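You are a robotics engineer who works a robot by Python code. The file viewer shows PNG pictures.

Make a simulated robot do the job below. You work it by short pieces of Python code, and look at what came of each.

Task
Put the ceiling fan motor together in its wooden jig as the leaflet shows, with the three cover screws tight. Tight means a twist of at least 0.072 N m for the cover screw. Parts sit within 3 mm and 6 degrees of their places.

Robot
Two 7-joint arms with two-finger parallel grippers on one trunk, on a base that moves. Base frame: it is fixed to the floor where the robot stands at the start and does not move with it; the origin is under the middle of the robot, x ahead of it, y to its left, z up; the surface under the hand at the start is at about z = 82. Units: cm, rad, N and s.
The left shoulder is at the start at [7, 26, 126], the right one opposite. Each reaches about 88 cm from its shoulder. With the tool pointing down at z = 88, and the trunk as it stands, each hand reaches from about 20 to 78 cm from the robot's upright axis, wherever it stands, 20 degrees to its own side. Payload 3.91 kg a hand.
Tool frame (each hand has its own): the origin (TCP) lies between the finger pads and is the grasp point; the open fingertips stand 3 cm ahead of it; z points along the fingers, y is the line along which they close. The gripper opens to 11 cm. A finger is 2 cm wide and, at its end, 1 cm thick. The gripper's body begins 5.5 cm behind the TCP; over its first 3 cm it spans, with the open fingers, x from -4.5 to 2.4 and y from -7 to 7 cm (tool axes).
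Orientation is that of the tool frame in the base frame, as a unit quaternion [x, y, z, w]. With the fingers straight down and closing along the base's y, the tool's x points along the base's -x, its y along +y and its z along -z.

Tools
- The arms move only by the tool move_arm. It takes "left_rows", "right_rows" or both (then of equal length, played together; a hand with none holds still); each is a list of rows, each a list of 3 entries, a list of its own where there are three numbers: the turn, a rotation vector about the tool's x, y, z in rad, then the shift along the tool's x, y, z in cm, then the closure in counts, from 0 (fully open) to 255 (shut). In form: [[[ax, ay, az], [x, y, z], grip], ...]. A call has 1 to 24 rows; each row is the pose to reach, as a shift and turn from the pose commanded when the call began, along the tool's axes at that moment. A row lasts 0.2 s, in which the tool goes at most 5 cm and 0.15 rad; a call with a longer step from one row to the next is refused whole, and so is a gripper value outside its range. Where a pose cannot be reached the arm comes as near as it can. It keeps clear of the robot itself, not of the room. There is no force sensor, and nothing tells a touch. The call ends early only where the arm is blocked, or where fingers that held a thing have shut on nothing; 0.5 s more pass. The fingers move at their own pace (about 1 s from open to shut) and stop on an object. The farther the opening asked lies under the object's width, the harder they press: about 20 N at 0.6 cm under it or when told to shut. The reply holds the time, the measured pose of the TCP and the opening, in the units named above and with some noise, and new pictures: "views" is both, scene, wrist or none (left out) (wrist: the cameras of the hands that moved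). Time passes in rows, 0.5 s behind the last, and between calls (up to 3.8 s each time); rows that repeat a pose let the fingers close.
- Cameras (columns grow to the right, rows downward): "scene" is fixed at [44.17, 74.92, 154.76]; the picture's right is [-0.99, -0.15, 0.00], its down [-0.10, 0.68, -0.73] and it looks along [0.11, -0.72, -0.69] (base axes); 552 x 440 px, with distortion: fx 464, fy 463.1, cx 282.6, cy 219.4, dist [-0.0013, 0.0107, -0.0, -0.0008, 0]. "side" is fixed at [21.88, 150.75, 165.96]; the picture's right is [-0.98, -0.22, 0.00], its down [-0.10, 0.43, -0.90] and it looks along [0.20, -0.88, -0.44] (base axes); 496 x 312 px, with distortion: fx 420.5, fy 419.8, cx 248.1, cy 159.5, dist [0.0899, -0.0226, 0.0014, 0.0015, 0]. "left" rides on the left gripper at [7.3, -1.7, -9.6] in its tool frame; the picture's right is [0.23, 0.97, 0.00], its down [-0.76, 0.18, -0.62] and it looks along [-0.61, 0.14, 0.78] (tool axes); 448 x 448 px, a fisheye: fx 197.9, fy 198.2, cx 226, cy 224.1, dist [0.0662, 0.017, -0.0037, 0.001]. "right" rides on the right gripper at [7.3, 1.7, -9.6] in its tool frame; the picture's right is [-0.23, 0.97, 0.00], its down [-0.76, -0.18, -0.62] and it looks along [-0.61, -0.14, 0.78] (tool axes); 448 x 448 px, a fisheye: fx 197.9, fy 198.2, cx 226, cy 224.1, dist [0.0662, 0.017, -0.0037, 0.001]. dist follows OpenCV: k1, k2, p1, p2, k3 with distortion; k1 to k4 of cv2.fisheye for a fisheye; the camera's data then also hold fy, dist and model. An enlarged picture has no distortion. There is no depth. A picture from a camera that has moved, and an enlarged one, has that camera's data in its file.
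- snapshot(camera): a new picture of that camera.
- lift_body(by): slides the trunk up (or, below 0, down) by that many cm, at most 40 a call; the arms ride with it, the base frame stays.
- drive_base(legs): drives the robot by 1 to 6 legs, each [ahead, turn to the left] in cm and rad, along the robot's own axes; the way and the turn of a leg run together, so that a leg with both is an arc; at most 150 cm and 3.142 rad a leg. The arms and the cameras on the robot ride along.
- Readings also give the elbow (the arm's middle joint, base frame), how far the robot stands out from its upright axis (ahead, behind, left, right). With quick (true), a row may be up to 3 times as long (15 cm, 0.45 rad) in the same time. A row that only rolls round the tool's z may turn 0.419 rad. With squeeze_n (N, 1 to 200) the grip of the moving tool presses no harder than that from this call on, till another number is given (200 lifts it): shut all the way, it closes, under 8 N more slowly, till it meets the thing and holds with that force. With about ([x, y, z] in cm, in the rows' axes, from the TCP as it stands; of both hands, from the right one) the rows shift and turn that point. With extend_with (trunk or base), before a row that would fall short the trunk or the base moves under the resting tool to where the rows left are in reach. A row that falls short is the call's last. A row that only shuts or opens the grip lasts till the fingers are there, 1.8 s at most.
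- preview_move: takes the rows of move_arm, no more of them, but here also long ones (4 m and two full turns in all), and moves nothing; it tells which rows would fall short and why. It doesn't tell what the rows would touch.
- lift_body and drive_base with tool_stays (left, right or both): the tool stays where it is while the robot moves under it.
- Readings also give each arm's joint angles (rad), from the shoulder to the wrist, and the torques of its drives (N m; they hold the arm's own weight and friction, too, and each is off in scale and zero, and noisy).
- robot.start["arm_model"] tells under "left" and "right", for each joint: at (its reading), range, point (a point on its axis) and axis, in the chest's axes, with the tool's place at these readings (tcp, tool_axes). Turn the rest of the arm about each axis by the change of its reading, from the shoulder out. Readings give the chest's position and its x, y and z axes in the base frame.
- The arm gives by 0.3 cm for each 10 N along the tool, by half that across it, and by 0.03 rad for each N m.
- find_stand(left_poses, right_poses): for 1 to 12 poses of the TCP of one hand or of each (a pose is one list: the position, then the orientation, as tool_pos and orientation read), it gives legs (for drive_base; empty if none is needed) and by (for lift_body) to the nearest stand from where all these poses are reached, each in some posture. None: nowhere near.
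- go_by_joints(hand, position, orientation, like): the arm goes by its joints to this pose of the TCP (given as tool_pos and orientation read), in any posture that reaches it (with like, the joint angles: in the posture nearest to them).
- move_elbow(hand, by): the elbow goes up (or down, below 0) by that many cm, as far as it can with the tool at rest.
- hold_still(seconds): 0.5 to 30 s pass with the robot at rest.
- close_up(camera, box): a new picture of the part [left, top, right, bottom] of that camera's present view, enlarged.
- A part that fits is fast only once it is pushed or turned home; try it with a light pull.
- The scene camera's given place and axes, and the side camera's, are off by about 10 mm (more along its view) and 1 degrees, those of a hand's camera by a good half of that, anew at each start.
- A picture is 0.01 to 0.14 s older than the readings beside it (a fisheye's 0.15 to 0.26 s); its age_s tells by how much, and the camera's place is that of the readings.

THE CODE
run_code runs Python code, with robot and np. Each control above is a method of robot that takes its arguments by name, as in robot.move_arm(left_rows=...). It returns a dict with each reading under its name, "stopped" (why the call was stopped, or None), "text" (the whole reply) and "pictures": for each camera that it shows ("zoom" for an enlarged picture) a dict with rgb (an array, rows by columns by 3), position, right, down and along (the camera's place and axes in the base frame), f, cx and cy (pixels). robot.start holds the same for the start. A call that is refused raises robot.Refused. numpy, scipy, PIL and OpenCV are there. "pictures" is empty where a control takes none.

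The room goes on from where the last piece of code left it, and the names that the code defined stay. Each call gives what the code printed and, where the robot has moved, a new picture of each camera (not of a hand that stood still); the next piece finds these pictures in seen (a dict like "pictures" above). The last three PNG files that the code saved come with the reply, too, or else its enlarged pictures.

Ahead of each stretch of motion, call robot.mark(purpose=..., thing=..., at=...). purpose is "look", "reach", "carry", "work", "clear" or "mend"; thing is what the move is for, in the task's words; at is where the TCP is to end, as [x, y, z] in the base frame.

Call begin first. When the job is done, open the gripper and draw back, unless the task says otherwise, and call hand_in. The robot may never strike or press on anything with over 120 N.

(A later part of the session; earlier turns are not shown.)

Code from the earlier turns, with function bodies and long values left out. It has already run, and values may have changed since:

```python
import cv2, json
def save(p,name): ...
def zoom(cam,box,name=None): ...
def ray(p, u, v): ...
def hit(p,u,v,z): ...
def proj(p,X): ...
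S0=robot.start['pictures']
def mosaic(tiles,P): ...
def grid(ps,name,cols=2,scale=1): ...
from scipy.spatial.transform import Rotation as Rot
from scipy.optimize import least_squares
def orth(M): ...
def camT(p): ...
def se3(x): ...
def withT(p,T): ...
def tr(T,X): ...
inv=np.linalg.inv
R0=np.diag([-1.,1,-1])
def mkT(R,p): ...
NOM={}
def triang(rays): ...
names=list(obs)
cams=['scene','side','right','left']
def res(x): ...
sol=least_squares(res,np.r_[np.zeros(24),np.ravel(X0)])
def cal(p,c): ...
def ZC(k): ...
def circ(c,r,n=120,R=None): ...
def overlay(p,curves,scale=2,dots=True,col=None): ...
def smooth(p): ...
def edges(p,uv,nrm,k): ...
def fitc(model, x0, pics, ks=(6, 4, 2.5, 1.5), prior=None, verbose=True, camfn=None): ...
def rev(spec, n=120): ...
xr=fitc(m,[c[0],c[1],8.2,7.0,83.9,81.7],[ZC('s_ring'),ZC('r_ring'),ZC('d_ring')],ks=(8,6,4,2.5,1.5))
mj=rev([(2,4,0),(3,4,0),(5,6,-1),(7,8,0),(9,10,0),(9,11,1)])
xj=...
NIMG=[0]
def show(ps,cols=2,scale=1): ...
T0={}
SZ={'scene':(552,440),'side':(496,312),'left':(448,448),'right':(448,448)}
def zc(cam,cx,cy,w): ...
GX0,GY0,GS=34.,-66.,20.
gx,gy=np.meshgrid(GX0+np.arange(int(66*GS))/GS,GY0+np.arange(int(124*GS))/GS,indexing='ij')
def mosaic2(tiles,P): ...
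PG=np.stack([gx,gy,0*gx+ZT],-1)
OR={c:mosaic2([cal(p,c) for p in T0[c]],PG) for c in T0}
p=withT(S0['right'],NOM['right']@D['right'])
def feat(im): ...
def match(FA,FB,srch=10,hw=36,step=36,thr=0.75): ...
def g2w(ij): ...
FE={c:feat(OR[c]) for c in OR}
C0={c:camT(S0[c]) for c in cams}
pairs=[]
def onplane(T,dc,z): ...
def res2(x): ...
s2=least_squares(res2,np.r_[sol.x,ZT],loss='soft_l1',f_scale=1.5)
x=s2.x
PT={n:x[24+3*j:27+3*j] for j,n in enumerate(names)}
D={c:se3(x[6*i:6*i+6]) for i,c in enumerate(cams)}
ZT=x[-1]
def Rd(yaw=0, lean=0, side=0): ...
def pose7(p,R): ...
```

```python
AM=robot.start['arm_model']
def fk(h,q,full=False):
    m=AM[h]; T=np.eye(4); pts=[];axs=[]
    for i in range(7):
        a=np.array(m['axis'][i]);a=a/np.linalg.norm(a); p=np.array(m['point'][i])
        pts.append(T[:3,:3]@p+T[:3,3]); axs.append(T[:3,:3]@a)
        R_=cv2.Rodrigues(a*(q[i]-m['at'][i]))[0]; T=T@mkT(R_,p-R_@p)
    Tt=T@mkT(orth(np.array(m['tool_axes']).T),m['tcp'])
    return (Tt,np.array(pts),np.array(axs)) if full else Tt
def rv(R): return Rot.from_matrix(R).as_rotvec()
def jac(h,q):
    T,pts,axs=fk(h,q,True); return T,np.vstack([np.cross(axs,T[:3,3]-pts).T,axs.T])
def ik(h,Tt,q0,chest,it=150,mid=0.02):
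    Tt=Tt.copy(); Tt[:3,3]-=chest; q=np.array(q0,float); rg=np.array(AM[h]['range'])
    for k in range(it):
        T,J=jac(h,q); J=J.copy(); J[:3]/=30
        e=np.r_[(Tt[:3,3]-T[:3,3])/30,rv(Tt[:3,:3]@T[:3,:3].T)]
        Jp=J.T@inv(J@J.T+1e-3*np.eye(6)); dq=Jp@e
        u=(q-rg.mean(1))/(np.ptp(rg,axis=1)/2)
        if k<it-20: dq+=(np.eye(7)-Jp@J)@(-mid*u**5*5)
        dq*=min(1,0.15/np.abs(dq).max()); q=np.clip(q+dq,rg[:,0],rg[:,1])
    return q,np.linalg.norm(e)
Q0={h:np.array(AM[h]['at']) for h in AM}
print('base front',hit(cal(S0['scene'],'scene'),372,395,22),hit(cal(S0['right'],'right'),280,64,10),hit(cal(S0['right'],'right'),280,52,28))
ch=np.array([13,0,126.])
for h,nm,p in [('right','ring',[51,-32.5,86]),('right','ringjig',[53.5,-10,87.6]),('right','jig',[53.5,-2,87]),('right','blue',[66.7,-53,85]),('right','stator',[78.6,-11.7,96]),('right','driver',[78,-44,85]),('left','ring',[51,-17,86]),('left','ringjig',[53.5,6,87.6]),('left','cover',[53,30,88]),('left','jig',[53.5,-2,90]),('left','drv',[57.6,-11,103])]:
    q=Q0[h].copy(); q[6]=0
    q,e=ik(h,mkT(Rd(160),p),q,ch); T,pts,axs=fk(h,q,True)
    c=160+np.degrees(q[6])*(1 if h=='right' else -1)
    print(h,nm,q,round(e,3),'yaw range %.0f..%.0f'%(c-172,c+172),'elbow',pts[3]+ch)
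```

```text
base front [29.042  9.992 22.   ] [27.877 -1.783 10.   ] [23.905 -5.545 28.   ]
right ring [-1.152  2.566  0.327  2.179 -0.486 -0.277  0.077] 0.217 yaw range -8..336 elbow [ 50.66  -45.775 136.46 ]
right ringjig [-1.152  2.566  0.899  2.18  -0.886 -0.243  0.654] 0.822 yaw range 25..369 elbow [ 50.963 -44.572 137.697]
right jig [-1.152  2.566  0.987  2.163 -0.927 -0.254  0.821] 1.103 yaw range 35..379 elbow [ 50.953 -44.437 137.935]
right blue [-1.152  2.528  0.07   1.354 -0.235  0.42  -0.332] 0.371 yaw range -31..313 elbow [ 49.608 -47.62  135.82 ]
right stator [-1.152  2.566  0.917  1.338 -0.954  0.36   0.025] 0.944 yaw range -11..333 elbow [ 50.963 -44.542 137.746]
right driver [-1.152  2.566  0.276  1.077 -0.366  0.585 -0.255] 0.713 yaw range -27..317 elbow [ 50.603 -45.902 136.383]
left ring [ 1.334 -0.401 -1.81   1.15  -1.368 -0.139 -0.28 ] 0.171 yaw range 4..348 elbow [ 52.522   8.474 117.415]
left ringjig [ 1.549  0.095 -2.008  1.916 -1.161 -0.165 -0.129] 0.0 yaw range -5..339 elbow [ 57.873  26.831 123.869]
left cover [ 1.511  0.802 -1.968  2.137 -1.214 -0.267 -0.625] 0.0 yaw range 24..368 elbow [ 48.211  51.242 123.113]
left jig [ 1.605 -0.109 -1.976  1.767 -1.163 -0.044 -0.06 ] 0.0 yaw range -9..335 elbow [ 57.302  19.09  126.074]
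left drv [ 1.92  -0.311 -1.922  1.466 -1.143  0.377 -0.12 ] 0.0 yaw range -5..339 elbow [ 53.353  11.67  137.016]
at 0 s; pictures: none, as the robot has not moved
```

```python
for bx in (10,14):
  ch=np.array([bx,0,126.]); print(bx)
  for h,nm,p in [('right','ring',[51,-32.5,86]),('right','ringjig',[53.5,-10,87.6]),('right','jig',[53.5,-2,87]),('right','jighi',[53.5,-2,104]),('right','e0',[43.6,-1,89]),('right','e1',[57.6,-11,89]),('right','e2',[59.4,6,89]),('right','clip',[49,-43,85]),('right','blue',[66.7,-53,85]),('right','screw',[68,-30,86]),('right','stator',[78.6,-11.7,94]),('right','driver',[78,-44,85]),('left','ring',[51,-17,86])]:
    q=np.array([1.5,.5,-1.9,2,-1,0,0])
    q,e=ik(h,mkT(Rd(160),p),q,ch); T,pts,axs=fk(h,q,True)
    c=160+np.degrees(q[6])*(1 if h=='right' else -1)
    print(h,nm,q,round(e,3),'yaw range %.0f..%.0f'%(c-172,c+172),'elbow',pts[3]+ch)
CMD={'left':mkT(Rd(0),[36.48,12.9,109.3]),'right':mkT(Rd(0),[42.14,-31.64,112.42])}
GR={'left':0,'right':0}
def row(h,T,g):
    Dl=inv(CMD[h])@T; return [[float(v) for v in rv(Dl[:3,:3])],[float(v) for v in Dl[:3,3]],int(round(g))]
def pv(h,Ts): return robot.preview_move(**{h+'_rows':[row(h,T,GR[h]) for T in Ts]})['text']
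print(pv('right',[mkT(Rd(20),[51,-32.5,95]),mkT(Rd(20),[51,-32.5,86]),mkT(Rd(20),[53,-10,90]),mkT(Rd(30),[53,-2,87])]))
print(pv('left',[mkT(Rd(20),[49,-17,95]),mkT(Rd(20),[49,-17,86]),mkT(Rd(20),[51,6,90])]))
```

```text
10
right ring [ 1.434  0.862 -1.916  2.046 -1.204 -0.281 -0.075] 0.0 yaw range -16..328 elbow [ 43.426 -52.833 121.302]
right ringjig [ 1.547  0.214 -1.999  1.883 -1.162 -0.151  0.421] 0.0 yaw range 12..356 elbow [ 54.519 -31.263 123.843]
right jig [ 1.527  0.005 -1.984  1.711 -1.167 -0.1    0.473] 0.0 yaw range 15..359 elbow [ 54.742 -23.333 123.098]
right jighi [ 1.965  0.028 -1.931  1.912 -1.115  0.26   0.65 ] 0.0 yaw range 25..369 elbow [ 52.395 -24.141 139.572]
right e0 [ 1.582 -0.1   -2.009  2.039 -1.168 -0.183  0.877] 0.0 yaw range 38..382 elbow [ 54.364 -19.425 125.12 ]
right e1 [ 1.581  0.237 -1.987  1.767 -1.162 -0.069  0.291] 0.0 yaw range 5..349 elbow [ 54.439 -32.137 125.134]
right e2 [ 1.542 -0.212 -1.953  1.263 -1.202  0.085  0.274] 0.0 yaw range 4..348 elbow [ 53.322 -15.235 123.791]
right clip [ 1.297  1.143 -1.765  1.965 -1.198 -0.271 -0.44 ] 0.0 yaw range -37..307 elbow [ 34.611 -59.162 120.444]
right blue [ 1.378  0.808 -1.804  0.918 -1.192  0.115 -1.074] 0.0 yaw range -74..270 elbow [ 44.653 -51.261 119.874]
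right screw [ 1.466  0.543 -1.893  1.318 -1.184  0.005 -0.431] 0.0 yaw range -37..307 elbow [ 50.618 -43.018 121.486]
right stator [ 1.606 -0.165 -2.436  0.535 -1.061  0.742 -0.335] 0.0 yaw range -31..313 elbow [ 54.033 -17.781 124.966]
right driver [ 1.385  0.263 -2.566  0.304 -0.719  0.945 -0.611] 0.172 yaw range -47..297 elbow [ 52.846 -34.205 116.636]
left ring [ 1.342 -0.401 -1.81   1.026 -1.355 -0.106 -0.396] 0.189 yaw range 11..355 elbow [ 49.585   8.474 117.656]
14
right ring [ 1.414  0.902 -1.934  2.182 -1.216 -0.354  0.013] 0.0 yaw range -11..333 elbow [ 46.245 -53.877 120.898]
right ringjig [ 1.548  0.198 -2.022  2.023 -1.165 -0.214  0.564] 0.0 yaw range 20..364 elbow [ 58.591 -30.696 123.786]
right jig [ 1.529 -0.013 -2.     1.849 -1.167 -0.155  0.617] 0.0 yaw range 23..367 elbow [ 58.695 -22.688 123.144]
right jighi [ 1.979  0.016 -1.901  2.051 -1.101  0.22   0.797] 0.0 yaw range 34..378 elbow [ 56.143 -23.671 140.144]
right e0 [ 1.575 -0.164 -2.021  2.142 -1.181 -0.234  1.037] 0.0 yaw range 47..391 elbow [ 57.86  -17.051 124.828]
right e1 [ 1.585  0.241 -2.002  1.921 -1.161 -0.13   0.429] 0.0 yaw range 13..357 elbow [ 58.418 -32.276 125.245]
right e2 [ 1.555 -0.198 -1.956  1.444 -1.189  0.032  0.429] 0.0 yaw range 13..357 elbow [ 57.496 -15.745 124.28 ]
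right clip [ 1.233  1.216 -1.731  2.089 -1.203 -0.333 -0.401] 0.0 yaw range -35..309 elbow [ 35.944 -60.412 120.226]
right blue [ 1.369  0.944 -1.778  1.178 -1.182  0.03  -0.97 ] 0.0 yaw range -68..276 elbow [ 45.01  -54.863 120.438]
right screw [ 1.47   0.622 -1.9    1.528 -1.18  -0.065 -0.315] 0.0 yaw range -30..314 elbow [ 53.192 -45.643 121.752]
right stator [ 1.623  0.023 -2.034  0.887 -1.234  0.327 -0.314] 0.0 yaw range -30..314 elbow [ 58.896 -24.091 126.591]
right driver [ 1.395  0.458 -1.935  0.542 -1.194  0.286 -1.054] 0.0 yaw range -72..272 elbow [ 55.466 -40.128 118.749]
left ring [ 1.33  -0.401 -1.809  1.186 -1.375 -0.151 -0.243] 0.171 yaw range 2..346 elbow [ 53.484   8.473 117.275]
right hand would fall short: row 2, 3, 4 (row 2: joint 1, 2 at its end (1 is at the shoulder); short by 8.8 cm and 0.0 rad; another posture of the arm reaches the last pose; with extend_with the robot looks for a place from which the rows are in reach)
left hand would fall short: row 1, 2 (row 1: joint 2, 5, 7 at its end (1 is at the shoulder); short by 3.3 cm and 0.035 rad; another posture of the arm reaches the last pose; with extend_with the robot looks for a place from which the rows are in reach)
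at 0 s; pictures: scene, side
```

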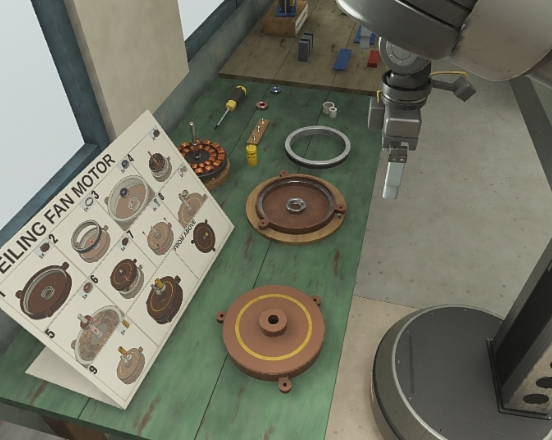

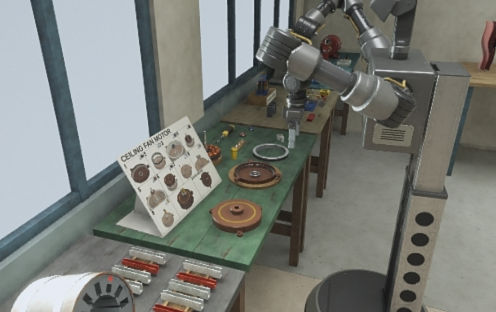

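```python
def chestT(d,th,dz=0):
    if abs(th)<1e-6: x,y=d,0
    else: x,y=d/th*np.sin(th),d/th*(1-np.cos(th))
    return mkT(Rot.from_euler('z',th).as_matrix(),[x,y,126+dz])
QN=np.array([1.5,.5,-1.9,2,-1,0,0])
def ikw(h,T,CT,q0=QN,**k): return ik(h,inv(CT)@T,q0,np.zeros(3),**k)
RG=np.array(AM['left']['range'])
def margin(q):
    m=np.minimum(q-RG[:,0],RG[:,1]-q); m[3]=min(m[3],(q[3]-0.3)/2); return m[:6].min(),m[:6].argmin()+1
tests=[('right','jig',[53.5,-2,87]),('right','e0',[43.6,-1,89]),('right','e2',[59.4,6,89]),('right','clip',[49,-43,85]),('right','stator',[78.6,-11.7,96]),('right','driver',[78,-44,85]),('left','ring',[51,-17,86]),('left','cover',[53,30,88]),('left','coverhi',[53,20,103]),('left','d0',[43.6,-1,104]),('left','d1',[57.6,-11,104])]
for d,th in [(16,-0.12),(17,-0.17),(19,-0.17),(18,-0.22),(20,-0.26)]:
    CT=chestT(d,th); out=[]
    for h,nm,p in tests:
        q,e=ikw(h,mkT(Rd(180),p),CT,it=80); m,j=margin(q); out.append('%s %.2f(%d)%s'%(nm,m,j,'!' if e>0.005 else ''))
    print(d,th,out)
# small parts
mb=rev([(2,4,0),(3,4,0),(5,4,-1),(5,6,1)],n=80)
xb=fitc(mb,[66.7,-53.03,0.92,1.35,82.8,1.6,81.85],[ZC('s_driver'),ZC('r_bear')],ks=(3,2,1.5))
xrb=fitc(mb,[69.04,-43.46,1.05,1.5,82.9,1.75,81.85],[ZC('s_driver'),ZC('r_bear')],ks=(3,2,1.5))
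xr=fitc(m_ring:=rev([(2,4,0),(3,4,0),(3,5,-1),(2,5,1)]),xr,[ZC('s_ring'),ZC('r_ring'),ZC('d_ring')])
xj=fitc(mj,xj+np.r_[-.03,-.03,np.zeros(10)],[ZC('s_jig'),ZC('r_jig'),ZC('d_jig'),ZC('l_jig')],ks=(4,2.5,1.5))
lf=[ray(cal(S0['scene'],'scene'),149,110),ray(cal(S0['side'],'side'),186.5,118.5)]; print('leaflet top',triang(lf), hit(cal(S0['scene'],'scene'),235,228,ZT), hit(cal(S0['scene'],'scene'),125,409,ZT))
```

```text
16 -0.12 ['jig 0.24(2)', 'e0 0.11(2)', 'e2 0.04(2)', 'clip 0.27(5)', 'stator 0.22(2)', 'driver 0.09(4)', 'ring 0.04(2)', 'cover 0.18(4)', 'coverhi 0.00(4)!', 'd0 0.08(4)', 'd1 0.25(2)']
17 -0.17 ['jig 0.18(2)', 'e0 0.05(2)', 'e2 0.00(2)!', 'clip 0.27(5)', 'stator 0.13(2)', 'driver 0.08(4)', 'ring 0.09(2)', 'cover 0.12(4)', 'coverhi 0.00(4)!', 'd0 0.00(4)', 'd1 0.31(2)']
19 -0.17 ['jig 0.16(2)', 'e0 0.02(2)', 'e2 0.00(2)!', 'clip 0.26(5)', 'stator 0.21(2)', 'driver 0.20(4)', 'ring 0.07(2)', 'cover 0.06(4)', 'coverhi 0.00(4)!', 'd0 0.00(4)!', 'd1 0.30(2)']
18 -0.22 ['jig 0.12(2)', 'e0 0.00(2)', 'e2 0.00(2)!', 'clip 0.27(5)', 'stator 0.04(2)', 'driver 0.08(4)', 'ring 0.13(2)', 'cover 0.07(4)', 'coverhi 0.00(4)!', 'd0 0.00(4)!', 'd1 0.36(5)']
20 -0.26 ['jig 0.06(2)', 'e0 0.00(2)!', 'e2 0.00(2)!', 'clip 0.27(5)', 'stator 0.03(2)', 'driver 0.12(4)', 'ring 0.15(2)', 'cover 0.00(4)', 'coverhi 0.00(4)!', 'd0 0.00(4)!', 'd1 0.37(5)']
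n 438 med 0.25 [ 66.722 -53.038   0.831   1.311  82.782   1.6    81.827]
n 440 med 0.26 [ 69.06  -43.484   0.973   1.466  82.922   1.735  81.852]
n 984 med 0.25 [ 51.039 -24.764   8.339   7.131  83.919  81.931]
n 2107 med 0.26 [53.558 -2.073  8.781  8.367 84.529  7.597 83.52   2.19  83.274 11.168 82.978 81.834]
leaflet top (array([ 82.248,  -0.857, 105.56 ]), [np.float64(0.09293083277930689), np.float64(0.09293083277927956)]) [65.731  5.718 81.826] [73.699 46.821 81.826]
at 0 s; pictures: none, as the robot has not moved
```

```python
def Rl(yaw,tilt=0,az=0):
    # tool down with yaw, then fingers tilted by tilt (deg) toward azimuth az
    a=np.radians(az); return Rot.from_rotvec(np.radians(tilt)*np.array([np.sin(a),-np.cos(a),0])).as_matrix()@Rd(yaw)
print(Rl(0,20,0)[:,2])
for d,th,dz in [(12,-0.1,0),(12,-0.1,6),(12,-0.1,-6),(14,-0.1,0),(14,-0.1,5),(12,0,0),(6,-0.2,0),(0,-0.2,0)]:
    CT=chestT(d,th,dz); out=[]
    for h,nm,p in tests:
        q,e=ikw(h,mkT(Rl(180,12 if nm=='driver' else 0),p),CT,it=80); m,j=margin(q); out.append('%s %.2f(%d)%s'%(nm,m,j,'!' if e>0.005 else ''))
    print(d,th,dz,out)
```

```text
[ 0.342  0.    -0.94 ]
12 -0.1 0 ['jig 0.28(2)', 'e0 0.19(2)', 'e2 0.05(2)', 'clip 0.28(5)', 'stator 0.01(3)', 'driver 0.16(4)', 'ring 0.03(2)', 'cover 0.24(5)', 'coverhi 0.12(4)', 'd0 0.20(4)', 'd1 0.23(2)']
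12 -0.1 6 ['jig 0.27(5)', 'e0 0.21(2)', 'e2 0.04(2)', 'clip 0.36(5)', 'stator 0.00(3)!', 'driver 0.03(4)', 'ring 0.03(2)', 'cover 0.29(5)', 'coverhi 0.17(4)', 'd0 0.24(4)', 'd1 0.22(2)']
12 -0.1 -6 ['jig 0.28(2)', 'e0 0.19(2)', 'e2 0.06(2)', 'clip 0.21(5)', 'stator 0.04(3)', 'driver 0.25(4)', 'ring 0.03(2)', 'cover 0.19(5)', 'coverhi 0.12(4)', 'd0 0.20(4)', 'd1 0.24(2)']
14 -0.1 0 ['jig 0.27(2)', 'e0 0.16(2)', 'e2 0.06(2)', 'clip 0.27(5)', 'stator 0.17(4)', 'driver 0.27(4)', 'ring 0.02(2)', 'cover 0.23(5)', 'coverhi 0.05(4)', 'd0 0.15(4)', 'd1 0.23(2)']
14 -0.1 5 ['jig 0.27(5)', 'e0 0.18(2)', 'e2 0.06(2)', 'clip 0.34(5)', 'stator 0.12(4)', 'driver 0.18(4)', 'ring 0.03(2)', 'cover 0.28(5)', 'coverhi 0.09(4)', 'd0 0.18(4)', 'd1 0.22(2)']
12 0 0 ['jig 0.30(5)', 'e0 0.27(2)', 'e2 0.20(2)', 'clip 0.28(5)', 'stator 0.21(4)', 'driver 0.28(4)', 'ring 0.00(2)!', 'cover 0.26(5)', 'coverhi 0.23(4)', 'd0 0.27(2)', 'd1 0.09(2)']
6 -0.2 0 ['jig 0.14(2)', 'e0 0.15(2)', 'e2 0.00(2)!', 'clip 0.29(5)', 'stator -0.08(4)!', 'driver -0.08(4)!', 'ring 0.16(2)', 'cover 0.24(5)', 'coverhi 0.21(5)', 'd0 0.26(4)', 'd1 0.31(5)']
0 -0.2 0 ['jig 0.06(2)', 'e0 0.16(2)', 'e2 0.00(2)!', 'clip 0.30(5)', 'stator -0.01(4)!', 'driver -0.07(4)!', 'ring 0.12(2)', 'cover 0.25(5)', 'coverhi 0.21(5)', 'd0 0.34(5)', 'd1 0.27(5)']
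at 0 s; pictures: none, as the robot has not moved
```

```python
import time
PG=np.stack([gx,gy,0*gx+ZT],-1)
OR={c:mosaic2([cal(p,c) for p in T0[c]],PG) for c in T0}
FE={c:feat(OR[c]) for c in OR}
wm=sum(FE[c][1] for c in FE); REF=((sum(FE[c][0] for c in FE)/np.maximum(wm,1)[...,None]).astype(np.float32),(wm>0).astype(np.float32))
def match(FA,FB,srch=10,hw=26,step=22,thr=0.65):
    (a,ma),(b,mb)=FA,FB; out=[];Ws=[]
    H_,W_=ma.shape
    for i in range(hw+srch,H_-hw-srch,step):
        for j in range(hw+srch,W_-hw-srch,step):
            if ma[i-hw:i+hw,j-hw:j+hw].mean()<.95 or mb[i-hw:i+hw,j-hw:j+hw].mean()<.95: continue
            R_=cv2.matchTemplate(b[i-hw-srch:i+hw+srch,j-hw-srch:j+hw+srch],a[i-hw:i+hw,j-hw:j+hw],cv2.TM_CCOEFF_NORMED)
            u,v=np.unravel_index(R_.argmax(),R_.shape)
            if R_[u,v]<thr or min(u,v)<1 or max(u,v)>2*srch-1: continue
            q=R_[u-1:u+2,v-1:v+2].astype(float); gr=np.array([q[2,1]-q[0,1],q[1,2]-q[1,0]])/2
            hxy=(q[2,2]+q[0,0]-q[0,2]-q[2,0])/4
            Hs=-np.array([[q[2,1]+q[0,1]-2*q[1,1],hxy],[hxy,q[1,2]+q[1,0]-2*q[1,1]]])
            if np.linalg.eigvalsh(Hs)[0]<0.005: continue
            d=np.linalg.solve(Hs,gr)
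            if np.abs(d).max()>1: continue
            out.append([i,j,i+u-srch+d[0],j+v-srch+d[1]]); Ws.append(np.linalg.cholesky(Hs/(1.05-q[1,1])).T)
    return np.array(out).reshape(-1,4),np.array(Ws).reshape(-1,2,2)
LOG=[]; CAM={}; LAST={'r':robot.start}; TILES={}
def rdT(r,h): return mkT(Rot.from_quat(r[h+'_orientation']).as_matrix(),r[h+'_tool_pos'])
def localize(h,init=None,quiet=False):
    tl=[zc(h,cx,cy,130) for cx,cy in ((130,110),(224,90),(320,110),(110,220),(224,205),(338,220))]
    Tr=camT(tl[0]); T=Tr@D[h] if init is None else init
    i0=int(np.clip((T[0,3]-28-GX0)*GS,0,None)); j0=int(np.clip((T[1,3]-28-GY0)*GS,0,None)); sl=(slice(i0,i0+1120),slice(j0,j0+1120))
    for sr in (14,5):
        F=feat(mosaic2([withT(p,T) for p in tl],PG[sl]))
        mm,Wt=match((REF[0][sl],REF[1][sl]),F,srch=sr); mm=mm+[i0,j0,i0,j0]
        if len(mm)<8: print('few matches',len(mm)); break
        Xw=g2w(mm[:,:2]); dc=tr(inv(T),g2w(mm[:,2:]))
        f=lambda x:np.r_[np.einsum('nij,nj->ni',Wt,(onplane(T@se3(x),dc,ZT)-Xw)[:,:2]*GS).ravel()/0.15,x[:3]/0.02,x[3:]/0.5]
        so=least_squares(f,np.zeros(6),loss='soft_l1'); so=least_squares(f,so.x,loss='cauchy',f_scale=1.5); T=T@se3(so.x)
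    CAM[h]=T; TILES[h]=tl; Tt=T@inv(NOM[h]@D[h])
    sd=np.sqrt(np.diag(inv(so.jac.T@so.jac)))
    LOG.append(dict(h=h,cam=T,rcam=Tr,cmd=CMD[h].copy(),rd=rdT(LAST['r'],h),n=len(mm),sd=sd,ep=EP[h]))
    if not quiet: print(h,'n',len(mm),'res %.2f sd %.3f'%(np.median(np.abs(so.fun)),sd[3:].max()),'tool',Tt[:3,3],'-cmd',Tt[:3,3]-CMD[h][:3,3],rv(Tt[:3,:3]@CMD[h][:3,:3].T),'-rd',Tt[:3,3]-rdT(LAST['r'],h)[:3,3],'-rcam',T[:3,3]-(Tr@D[h])[:3,3])
    return Tt
EP={'left':0,'right':0}
def rep(r,hs=('left','right')):
    LAST['r']=r
    print('t',r['clock'],'stopped',r['stopped'],'chest',r['chest position'])
    for h in hs:
        T=rdT(r,h); print(' ',h,T[:3,3],'err',T[:3,3]-CMD[h][:3,3],rv(T[:3,:3]@CMD[h][:3,:3].T),'open',r[h+'_opening'],'q',r[h+'_joint angles'],'tq',r[h+'_joint torques'])
    known=('clock','left_','right_','trunk','robot x','stands','chest')
    for l in r['text'].split('\n'):
        if not l.startswith(known): print('  >>',l)
robot.mark(purpose='reach',thing='rotor ring',at=[53.7,-32.0,86.0])
r=robot.drive_base(legs=[[6,-0.2]])
for h in CMD: CMD[h]=rdT(r,h); EP[h]+=1
rep(r); print(r['robot x, y, heading'])
t=time.time(); localize('right'); localize('left'); print(time.time()-t)
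show([TILES['right'][4]])
```

```text
t 1.9 stopped None chest [5.87, -0.5, 126.03]
  left [ 44.14   4.78 109.43] err [0. 0. 0.] [0. 0. 0.] open 10.98 q [2.063, 0.337, -1.778, 2.377, -1.206, 0.291, -2.665] tq [16.98, 1.12, 5.83, 0.21, -0.01, -0.07, 0.14]
  right [ 40.78 -40.05 112.56] err [0. 0. 0.] [0. 0. 0.] open 11.01 q [-0.583, 2.527, 0.548, 2.239, -0.864, 0.41, 2.934] tq [16.15, 5.17, 5.49, -3.93, 0.04, -0.09, 0.08]
[6.13, -0.5, -0.2]
right n 705 res 0.56 sd 0.007 tool [ 40.738 -40.038 112.504] -cmd [-0.042  0.012 -0.056] [ 0.    -0.001  0.001] -rd [-0.042  0.012 -0.056] -rcam [-0.008 -0.171 -0.14 ]
left n 386 res 0.43 sd 0.007 tool [ 44.216   4.585 109.247] -cmd [ 0.076 -0.195 -0.183] [ 0.003 -0.001  0.002] -rd [ 0.076 -0.195 -0.183] -rcam [-0.043 -0.103 -0.1  ]
13.782631397247314
v002.png
at 2 s; pictures: scene, right, left, side, v002.png
```

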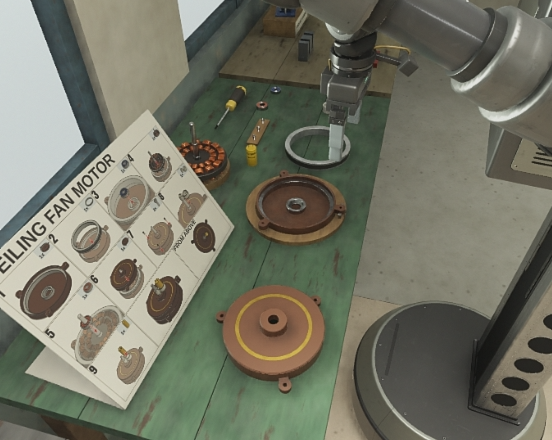

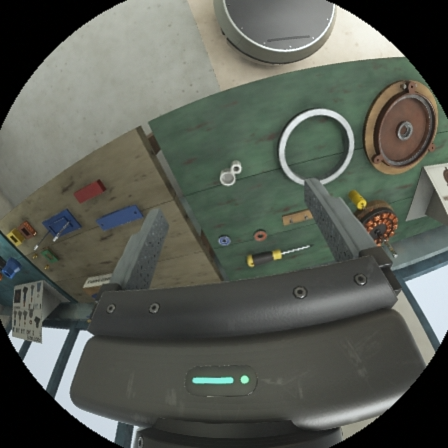

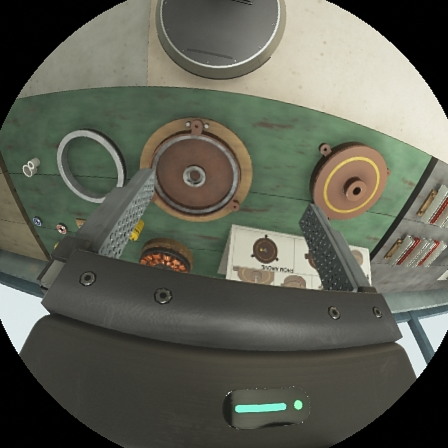

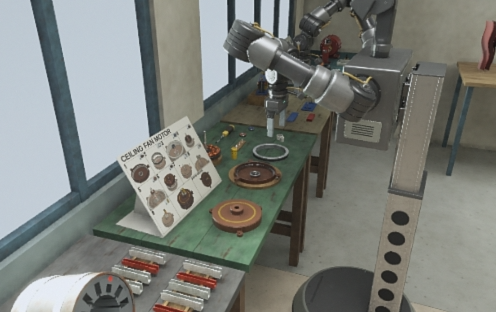

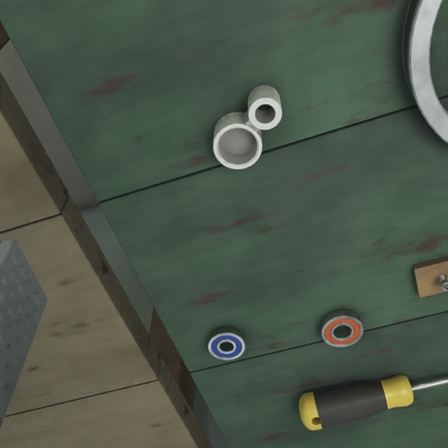

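```python
from scipy.spatial.transform import Slerp
from scipy.ndimage import gaussian_filter1d
def gcount(op): return int(round(np.clip(255*(1-op/11.),0,255)))
def chestNow():
    r=LAST['r']; return mkT(orth(np.array(r['chest axes']).T),r['chest position'])
def qnow(h): return np.array(LAST['r'][h+'_joint angles'])
def dense(T0_,Ts,v,w,blend):
    # polyline through the poses, corners rounded; parameter = rows at full speed
    K=[T0_]+list(Ts); L=[0.]
    for a,b in zip(K[:-1],K[1:]):
        L.append(L[-1]+max(np.linalg.norm(b[:3,3]-a[:3,3])/v,np.linalg.norm(rv(a[:3,:3].T@b[:3,:3]))/w,1e-4))
    L=np.array(L); sl=Slerp(L,Rot.from_matrix([k[:3,:3] for k in K])); Pk=np.array([k[:3,3] for k in K])
    lin=lambda s:mkT(sl(np.clip(s,0,L[-1])).as_matrix(),[np.interp(s,L,Pk[:,i]) for i in range(3)])
    def mix(A,B,u): return mkT(A[:3,:3]@Rot.from_rotvec(u*rv(A[:3,:3].T@B[:3,:3])).as_matrix(),A[:3,3]*(1-u)+B[:3,3]*u)
    def at(s):
        for i in range(1,len(K)-1):
            b=min(blend/v,(L[i]-L[i-1])/2,(L[i+1]-L[i])/2)
            if b>0 and abs(s-L[i])<b:
                u=(s-L[i]+b)/(2*b); return mix(lin(L[i]-b+u*b),lin(L[i]+u*b),u)
        return lin(s)
    return at,L
def ease(n,r0=2,r1=3):
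    k=np.arange(n); sp=np.minimum(1,np.minimum((k+1)/(r0+1),(n-k)/(r1+1))); return np.cumsum(sp)
def plan(goals,v=4.0,w=0.14,blend=4.,nmin=1,r0=1,r1=2):
    ds={h:dense(CMD[h],goals[h],v,w,blend) for h in goals}
    Lm=max(d[1][-1] for d in ds.values()); n=nmin
    while ease(n,r0,r1)[-1]<Lm: n+=1
    u=ease(n,r0,r1); u/=u[-1]
    return {h:[ds[h][0](s*ds[h][1][-1]) for s in u] for h in goals}
def play(paths,grips=None,verbose=True,**kw):
    n=len(next(iter(paths.values()))); grips=grips or {}
    G={h:(grips[h] if isinstance(grips.get(h),list) else [grips.get(h,GR[h])]*n) for h in paths}
    nch=(n+23)//24; cuts=np.linspace(0,n,nch+1).round().astype(int)
    for a,b in zip(cuts[:-1],cuts[1:]):
        r=robot.move_arm(**{h+'_rows':[row(h,paths[h][i],G[h][i]) for i in range(a,b)] for h in paths},**kw)
        for h in paths: CMD[h]=paths[h][b-1].copy(); GR[h]=G[h][b-1]
        LAST['r']=r
        if r['stopped']:
            rep(r,tuple(paths)); raise RuntimeError('stopped: %s'%r['stopped'])
    if verbose: rep(r,tuple(paths))
    return r
def prev(paths):
    n=len(next(iter(paths.values()))); idx=np.unique(np.linspace(0,n-1,min(n,24)).round().astype(int))
    return robot.preview_move(**{h+'_rows':[row(h,paths[h][i],GR[h]) for i in idx] for h in paths})['text']
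def go(h,Ts,grip=None,check=True,kw={},**k):
    P_=plan({h:Ts},**k)
    if check:
        t=prev(P_)
        if not t.startswith('every row'): raise RuntimeError(t)
    return play(P_,{h:grip} if grip is not None else None,**kw)
def grip(h,g,**kw): return play({h:[CMD[h]]},{h:g},**kw)
def sh(T,d):
    T=T.copy(); T[:3,3]+=np.array(d,float); return T
def mark(purpose,thing,T): robot.mark(purpose=purpose,thing=thing,at=[round(float(v),2) for v in (T[:3,3] if np.ndim(T)==2 else T)])
RC=np.array([51.04,-24.76]); JC=np.array([53.55,-2.06]); u20=np.array([-np.sin(np.radians(20)),np.cos(np.radians(20))])
TR=mkT(Rd(200),np.r_[RC-7.72*u20,95]); TL=mkT(Rd(20),np.r_[RC+7.72*u20,95])
CT=chestNow()
for h,T in (('right',TR),('left',TL)):
    for d in ([0,0,0],[0,0,-9],np.r_[JC-RC,-7]): print(h,*ikw(h,sh(T,d),CT,q0=QN if h=='right' else qnow('left')))
print(prev(plan({'left':[TL,sh(TL,[0,0,-9]),sh(TL,np.r_[JC-RC,-7])]})))
qR,_=ikw('right',TR,CT)
mark('reach','rotor ring',sh(TR,[0,0,-8.9]))
r=robot.go_by_joints(hand='right',position=pose7(TR[:3,3],TR[:3,:3])[:3],orientation=pose7(TR[:3,3],TR[:3,:3])[3:],like=[float(v) for v in qR])
CMD['right']=TR.copy(); EP['right']+=1; rep(r); localize('right')
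show([TILES['right'][4]])
```

```text
right [ 1.721  0.459 -2.004  1.713 -1.19   0.083 -0.881] 3.4397303238403527e-16
right [ 1.485  0.446 -1.932  1.566 -1.172 -0.075 -1.003] 6.038092927862901e-16
right [ 1.525 -0.1   -1.956  1.316 -1.19   0.05  -0.687] 8.89937282683503e-16
left [ 1.755 -0.264 -2.012  1.497 -1.094  0.213 -2.39 ] 6.106173768971936e-16
left [ 1.523 -0.282 -2.051  1.339 -1.106  0.06  -2.516] 9.77868672776945e-16
left [ 1.582  0.326 -2.051  1.975 -1.125 -0.17  -2.554] 2.7425291863963844e-16
every row is in reach
Traceback (most recent call last):
  File "code18", line 64, in <module>
    r=robot.go_by_joints(hand='right',position=pose7(TR[:3,3],TR[:3,:3])[:3],orientation=pose7(TR[:3,3],TR[:3,:3])[3:],like=[float(v) for v in qR])
Refused: it found no way there; nothing moved
at 2 s; pictures: scene, side
```

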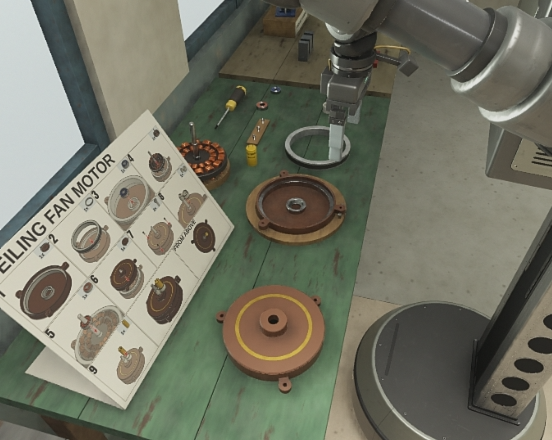

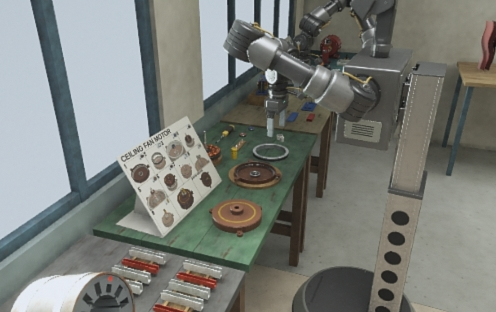

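```python
def jl(h,q1):
    q0=qnow(h); Pp=np.array([(CT@fk(h,q0+(q1-q0)*s))[:3,3] for s in np.linspace(0,1,21)])
    a,b=Pp[0],Pp[-1]; t=np.clip((Pp-a)@(b-a)/((b-a)@(b-a)),0,1)
    return np.linalg.norm(Pp-a-t[:,None]*(b-a),axis=1).max(),min(a[2],b[2])-Pp[:,2].min()
print(jl('right',qR))
for p in ([53.7,-32,100],[50,-38,98],[48,-42,98],[45,-45,98],[50,-48,98],[42,-50,98],[40,-55,100],[35,-58,100]):
    for yaw in (100,):
        q,e=ikw('right',mkT(Rd(yaw),p),CT); print(p,yaw,q,round(e,3),np.round(jl('right',q),1))
```

```text
(np.float64(21.152185925980444), np.float64(3.7858713037894915))
[53.7, -32, 100] 100 [ 1.847  0.458 -2.028  1.759 -1.199  0.183  0.901] 0.0 [19.8  4.9]
[50, -38, 98] 100 [ 1.809  0.642 -2.024  1.859 -1.222  0.097  0.814] 0.0 [20.9  3.9]
[48, -42, 98] 100 [ 1.815  0.756 -2.027  1.89  -1.244  0.081  0.73 ] 0.0 [21.5  3.7]
[45, -45, 98] 100 [ 1.826  0.87  -2.029  1.958 -1.268  0.056  0.682] 0.0 [21.1  3.3]
[50, -48, 98] 100 [ 1.804  0.807 -2.031  1.694 -1.263  0.125  0.493] 0.0 [22.5  4.8]
[42, -50, 98] 100 [ 1.837  1.02  -2.026  1.962 -1.309  0.043  0.54 ] 0.0 [19.8  2.8]
[40, -55, 100] 100 [ 1.919  1.131 -2.051  1.911 -1.369  0.084  0.377] 0.0 [17.7  3.2]
[35, -58, 100] 100 [ 1.932  1.296 -2.014  1.971 -1.447  0.053  0.281] 0.0 [16.1  2.1]
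at 2 s; pictures: none, as the robot has not moved
```

```python
cand=[]
for p in ([53.7,-32,99],[52,-32,99],[50,-32,99],[48,-33,100],[46,-33,100]):
    T=mkT(Rd(200),p); q,e=ikw('right',T,CT); dv=jl('right',q); print(p,q,np.round(dv,1)); cand.append((T,q,dv))
for T,q,dv in cand:
    if dv[0]>19.6 or dv[1]>4.7: continue
    try:
        r=robot.go_by_joints(hand='right',position=pose7(T[:3,3],T[:3,:3])[:3],orientation=pose7(T[:3,3],T[:3,:3])[3:],like=[float(v) for v in q])
    except robot.Refused as ex:
        print(T[:3,3],ex); continue
    CMD['right']=T.copy(); EP['right']+=1; rep(r); localize('right'); show([TILES['right'][4]]); break
```

```text
[53.7, -32, 99] [ 1.822  0.459 -2.024  1.752 -1.196  0.162 -0.849] [20.   4.7]
[52, -32, 99] [ 1.829  0.486 -2.022  1.829 -1.196  0.139 -0.804] [19.6  4.1]
[50, -32, 99] [ 1.836  0.515 -2.02   1.917 -1.197  0.112 -0.751] [19.2  3.6]
[48, -33, 100] [ 1.869  0.566 -2.024  2.004 -1.205  0.11  -0.721] [18.8  3.4]
[46, -33, 100] [ 1.875  0.592 -2.022  2.087 -1.207  0.086 -0.669] [18.5  3. ]
[ 52. -32.  99.] it found no way there; nothing moved
[ 50. -32.  99.] it found no way there; nothing moved
[ 48. -33. 100.] it found no way there; nothing moved
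t 11.0 stopped None chest [5.87, -0.66, 126.06]
  left [ 44.34   4.8  109.29] err [ 0.2   0.02 -0.14] [0. 0. 0.] open 10.98 q [2.063, 0.337, -1.778, 2.377, -1.206, 0.291, -2.665] tq [17.48, 1.33, 5.96, -0.14, -0.04, 0.06, 0.11]
  right [ 46.03 -33.    99.9 ] err [ 0.03  0.   -0.1 ] [ 0.001 -0.004 -0.001] open 11.01 q [1.848, 0.602, -1.976, 2.091, -1.246, 0.077, -0.665] tq [21.62, -1.57, 7.84, -1.0, -0.07, -0.03, 0.07]
right n 447 res 0.47 sd 0.008 tool [ 46.103 -32.966 100.047] -cmd [0.103 0.034 0.047] [ 0.    -0.002 -0.002] -rd [0.073 0.034 0.147] -rcam [ 0.222  0.069 -0.117]
v003.png
at 11 s; pictures: scene, right, side, v003.png
```

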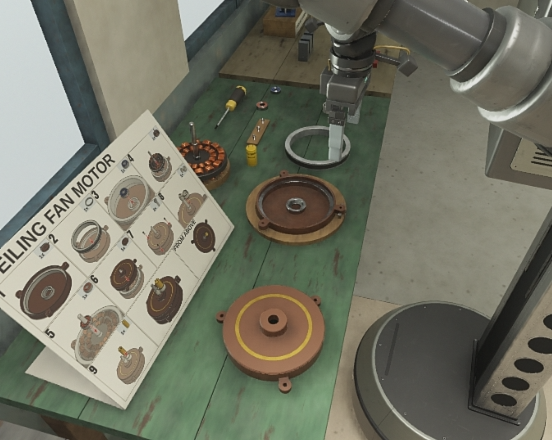

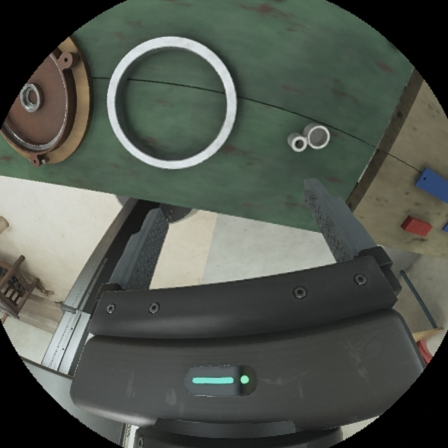

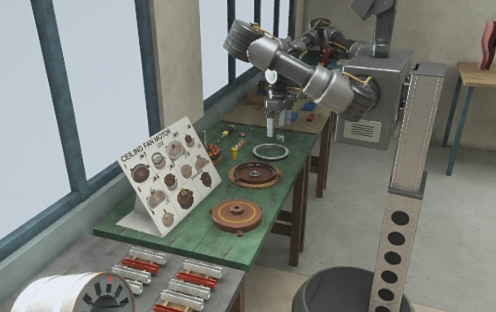

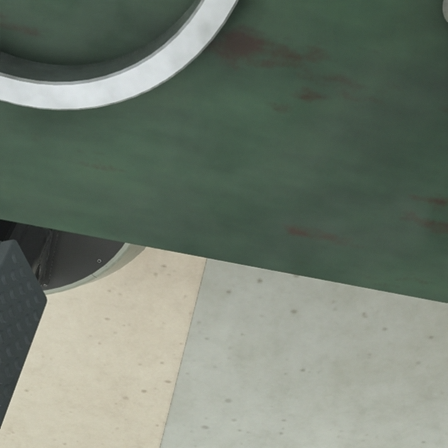

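```python
CMD['left'][:3,3]=[44.24,4.72,109.33]; CMD['left'][:3,:3]=Rd(np.degrees(-0.199))
TR[2,3]=TL[2,3]=88.0
P_=plan({'left':[sh(TL,[0,0,7]),TL],'right':[sh(TR,[0,0,5]),TR]})
t=prev(P_); print(t,len(P_['left']))
assert t.startswith('every')
mark('reach','rotor ring',sh(TR,[0,0,-1.9]))
play(P_,{'left':gcount(3.0),'right':gcount(3.0)})
localize('right'); localize('left')
show([zc('right',222,190,130),zc('left',230,190,130)],scale=1.5)
```

```text
every row is in reach 10
t 14.1 stopped None chest [5.87, -0.67, 126.09]
  left [ 48.42 -17.53  88.13] err [ 0.02  -0.024  0.13 ] [-0.     0.002  0.001] open 3.01 q [1.574, -0.274, -2.033, 1.384, -1.114, 0.089, -2.484] tq [20.91, 1.27, 6.71, 1.38, -0.12, 0.12, 0.13]
  right [ 53.62 -32.09  87.96] err [-0.06  -0.076 -0.04 ] [-0.001 -0.006 -0.003] open 3.06 q [1.599, 0.428, -2.066, 1.63, -1.084, -0.003, -0.925] tq [24.74, -0.2, 7.32, -0.91, 0.01, 0.0, -0.03]
  >> left joints allow a turn about the tool's z of: [0.698, -5.585]
  >> right joints allow a turn about the tool's z of: [4.014, -2.269]
right n 169 res 0.43 sd 0.005 tool [ 53.735 -32.05   88.082] -cmd [ 0.055 -0.036  0.082] [-0.    -0.002 -0.003] -rd [0.115 0.04  0.122] -rcam [ 0.251  0.085 -0.037]
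left n 111 res 0.28 sd 0.012 tool [ 48.376 -17.604  87.996] -cmd [-0.024 -0.099 -0.004] [-0.     0.003  0.001] -rd [-0.044 -0.074 -0.134] -rcam [-0.044  0.099 -0.056]
v004.png
at 14 s; pictures: scene, right, left, side, v004.png
```

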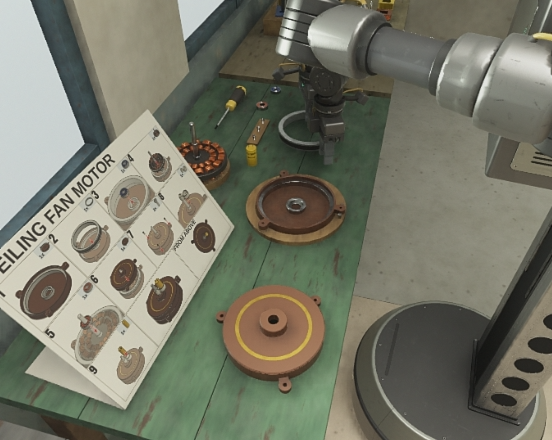

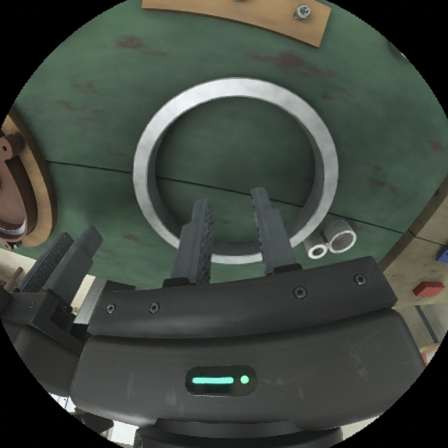

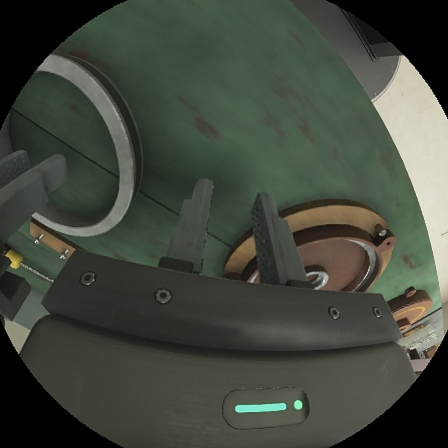

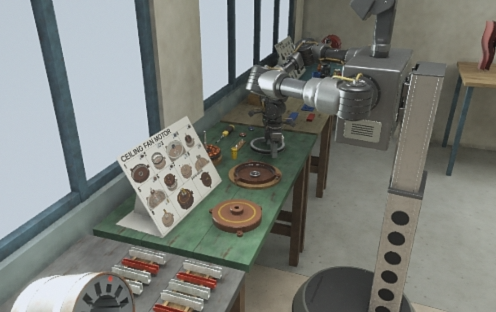

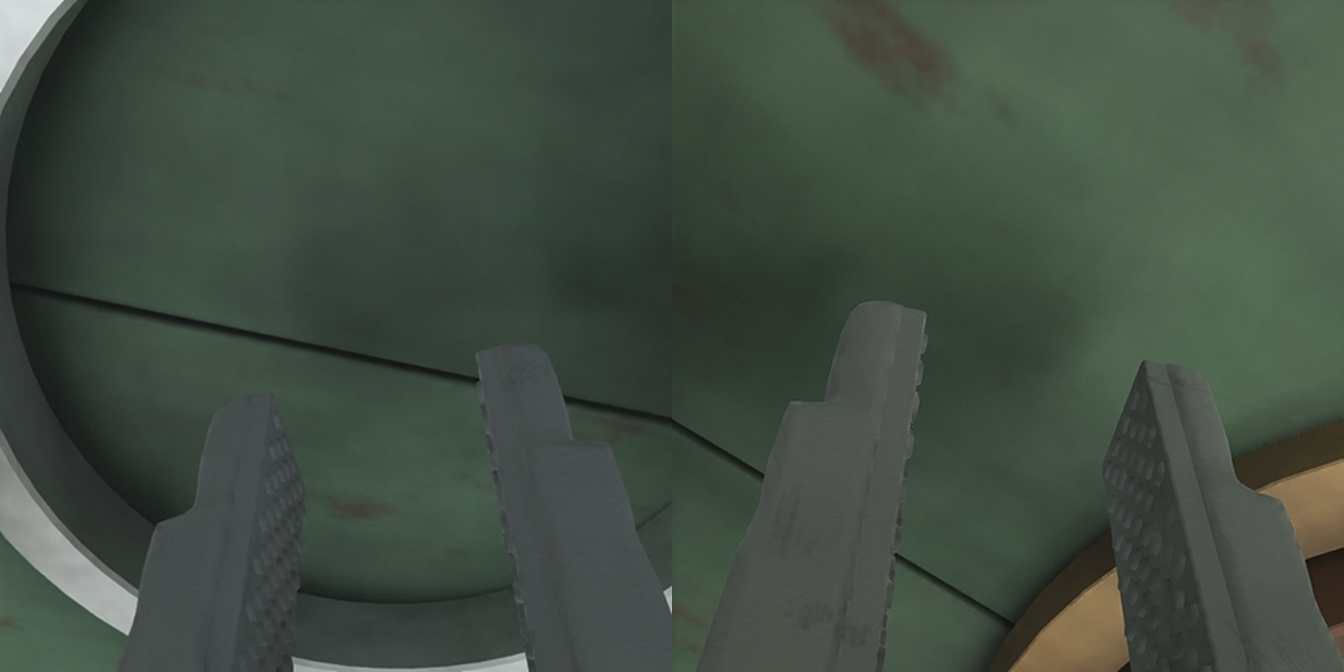

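```python
def hz(h,cx,cy,w): return withT(zc(h,cx,cy,w),CAM[h])
def full(c): return withT(S0[c],CAM[c]) if c in CAM else cal(S0[c],c)
def zat(c,X,size):
    # enlarged, calibrated picture round the world point X, size cm across
    X=np.array(X,float); p=full(c); d=X-p['position']; d/=np.linalg.norm(d)
    a=np.cross(d,p['down']); a/=np.linalg.norm(a); b=np.cross(d,a)
    uv=proj(p,[X+a*size/2,X-a*size/2,X+b*size/2,X-b*size/2]); w=max(np.ptp(uv,axis=0).max(),30); cx,cy=proj(p,X)[0]
    q=zc(c,cx,cy,w); return withT(q,CAM[c]) if c in CAM else cal(q,c)
p=full('right'); pts=np.array([hit(p,u,v,83.92) for u,v in [(134,170),(338,172),(236,78),(236,264),(165,105),(310,107)]])
def circfit(pts):
    A=np.c_[2*pts[:,:2],np.ones(len(pts))]; s=np.linalg.lstsq(A,(pts[:,:2]**2).sum(1),rcond=None)[0]; return s[:2],np.sqrt(s[2]+s[0]**2+s[1]**2)
c,rr=circfit(pts); print(c,rr)
ps=[zat('right',[*c,84],24),zat('left',[*c,84],21),zat('scene',[*c,84],30)]
xr2=fitc(m_ring,np.r_[c,xr[2:]],ps,ks=(8,5,3,2))
show([overlay(p,[q[0] for q in m_ring(xr2)],scale=1.4) for p in ps]+[overlay(zat('scene',[66,-30,84],45),[np.array([PT[k]]) for k in PT],scale=1.4)])
```

```text
[ 53.978 -32.439] 8.309347968457697
n 750 med 0.25 [ 54.029 -32.404   8.336   7.132  83.933  81.94 ]
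v005.png
at 14 s; pictures: v005.png
```

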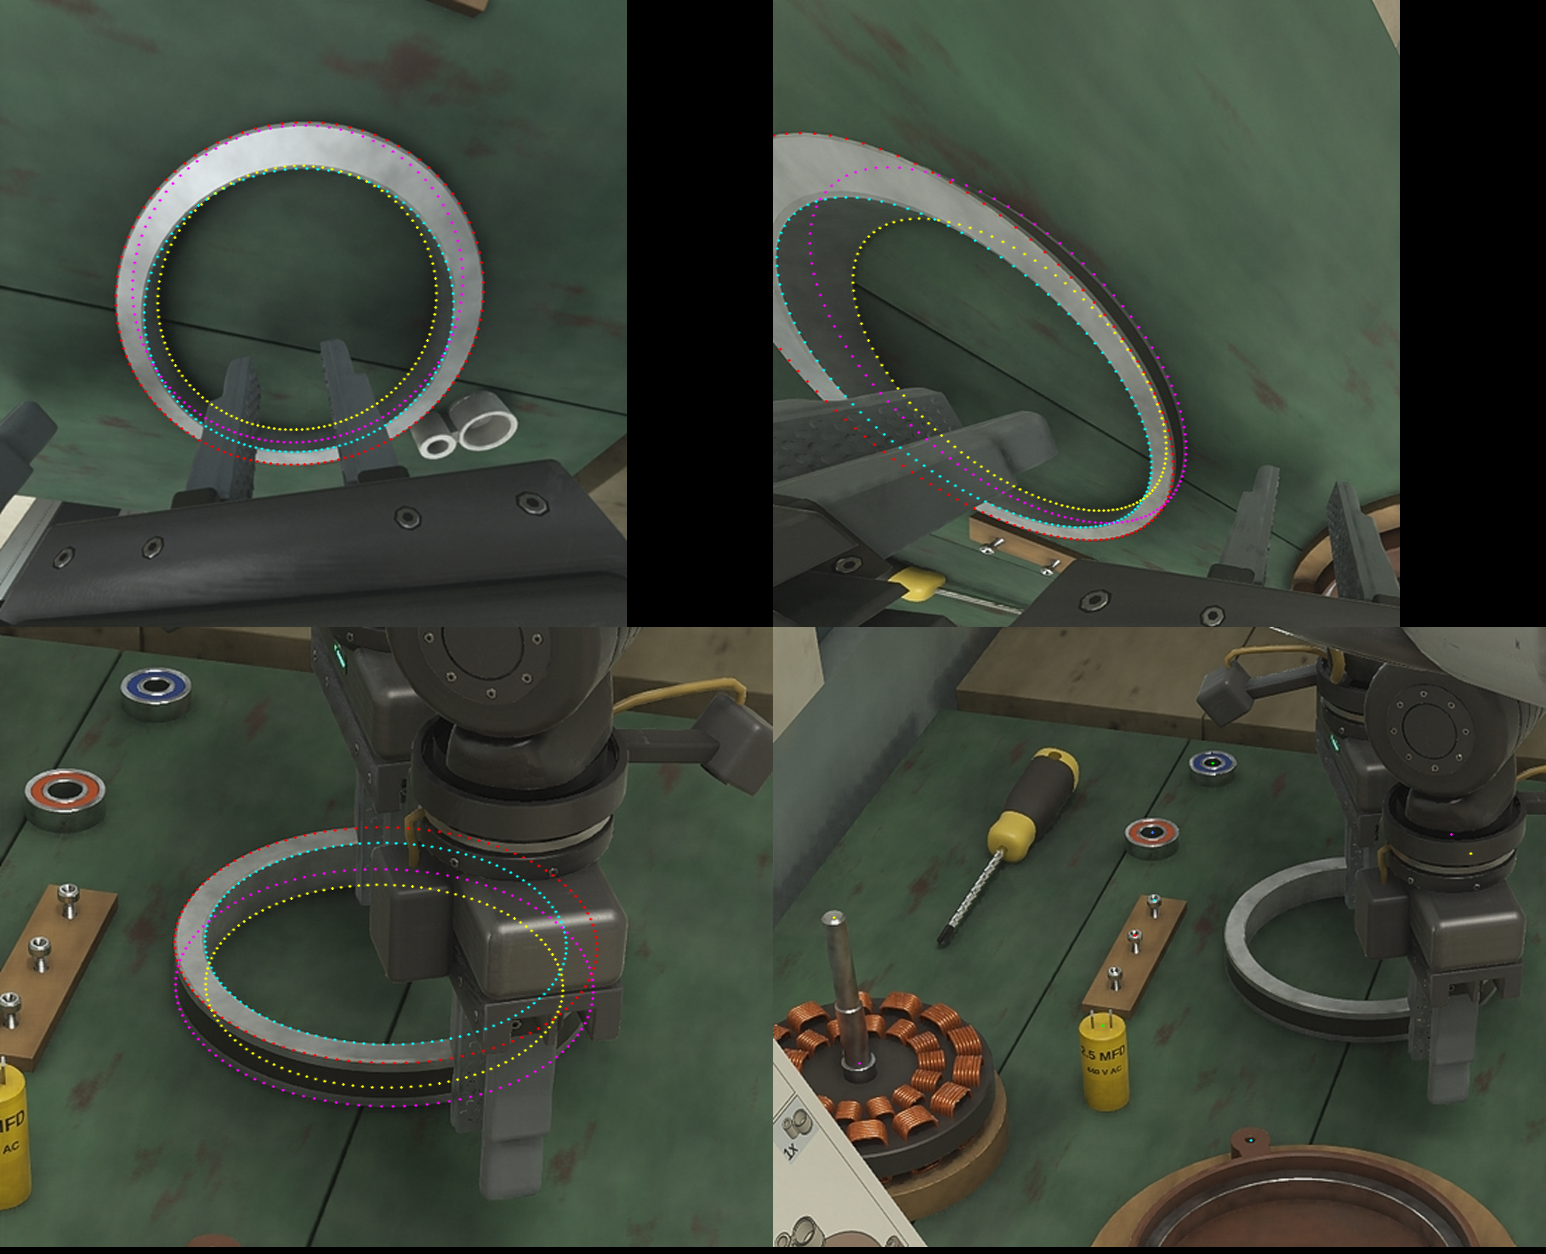

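```python
RC2=xr2[:2].copy(); d2=np.r_[RC2-RC,0]
P_=plan({h:[sh(CMD[h],d2),sh(CMD[h],d2+[0,0,-1.9])] for h in CMD}); print(prev(P_))
print(ikw('left',sh(CMD['left'],d2),chestNow(),q0=qnow('left')))
def arcT(d,th):
    T=chestT(d,th); T[2,3]=0; return T
CT=chestNow()
so=least_squares(lambda x:tr(CT@arcT(*x)@inv(CT),np.r_[RC,84])[:2]-RC2,[5,-.1]); print(so.x)
M_=CT@arcT(*so.x)@inv(CT)
for h in CMD:
    for d in ([0,0,-2],np.r_[JC-RC2,0]): print(h,*ikw(h,sh(M_@CMD[h],d),M_@CT,q0=qnow(h)))
print((M_@CT)[:3,3])
```

```text
left hand would fall short: row 3, 4, 5 (row 3: joint 2, 5 at its end (1 is at the shoulder); short by 1.1 cm and 0.0 rad; no clear posture reaches the last pose from here; it does with the base 10.0 cm ahead and 0.0 to the left; it does with the tool turned by [-0.244, -0.087, 0.0] rad about the base axes; with extend_with the robot looks for a place from which the rows are in reach)
(array([ 1.514, -0.401, -2.101,  0.85 , -1.147,  0.285, -2.728]), np.float64(0.24133556298638792))
[ 6.867 -0.134]
left [ 1.523 -0.277 -2.051  1.345 -1.105  0.056 -2.515] 5.956553076222791e-16
left [ 1.532  0.482 -2.069  2.311 -1.197 -0.366 -2.393] 2.7187853964357574e-16
right [ 1.485  0.443 -1.933  1.566 -1.172 -0.076 -1.   ] 1.1753888450726184e-15
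right [ 1.525 -0.234 -1.953  1.481 -1.196 -0.012 -0.4  ] 1.197812023656891e-15
[ 12.486  -2.492 126.088]
at 14 s; pictures: scene, side
```

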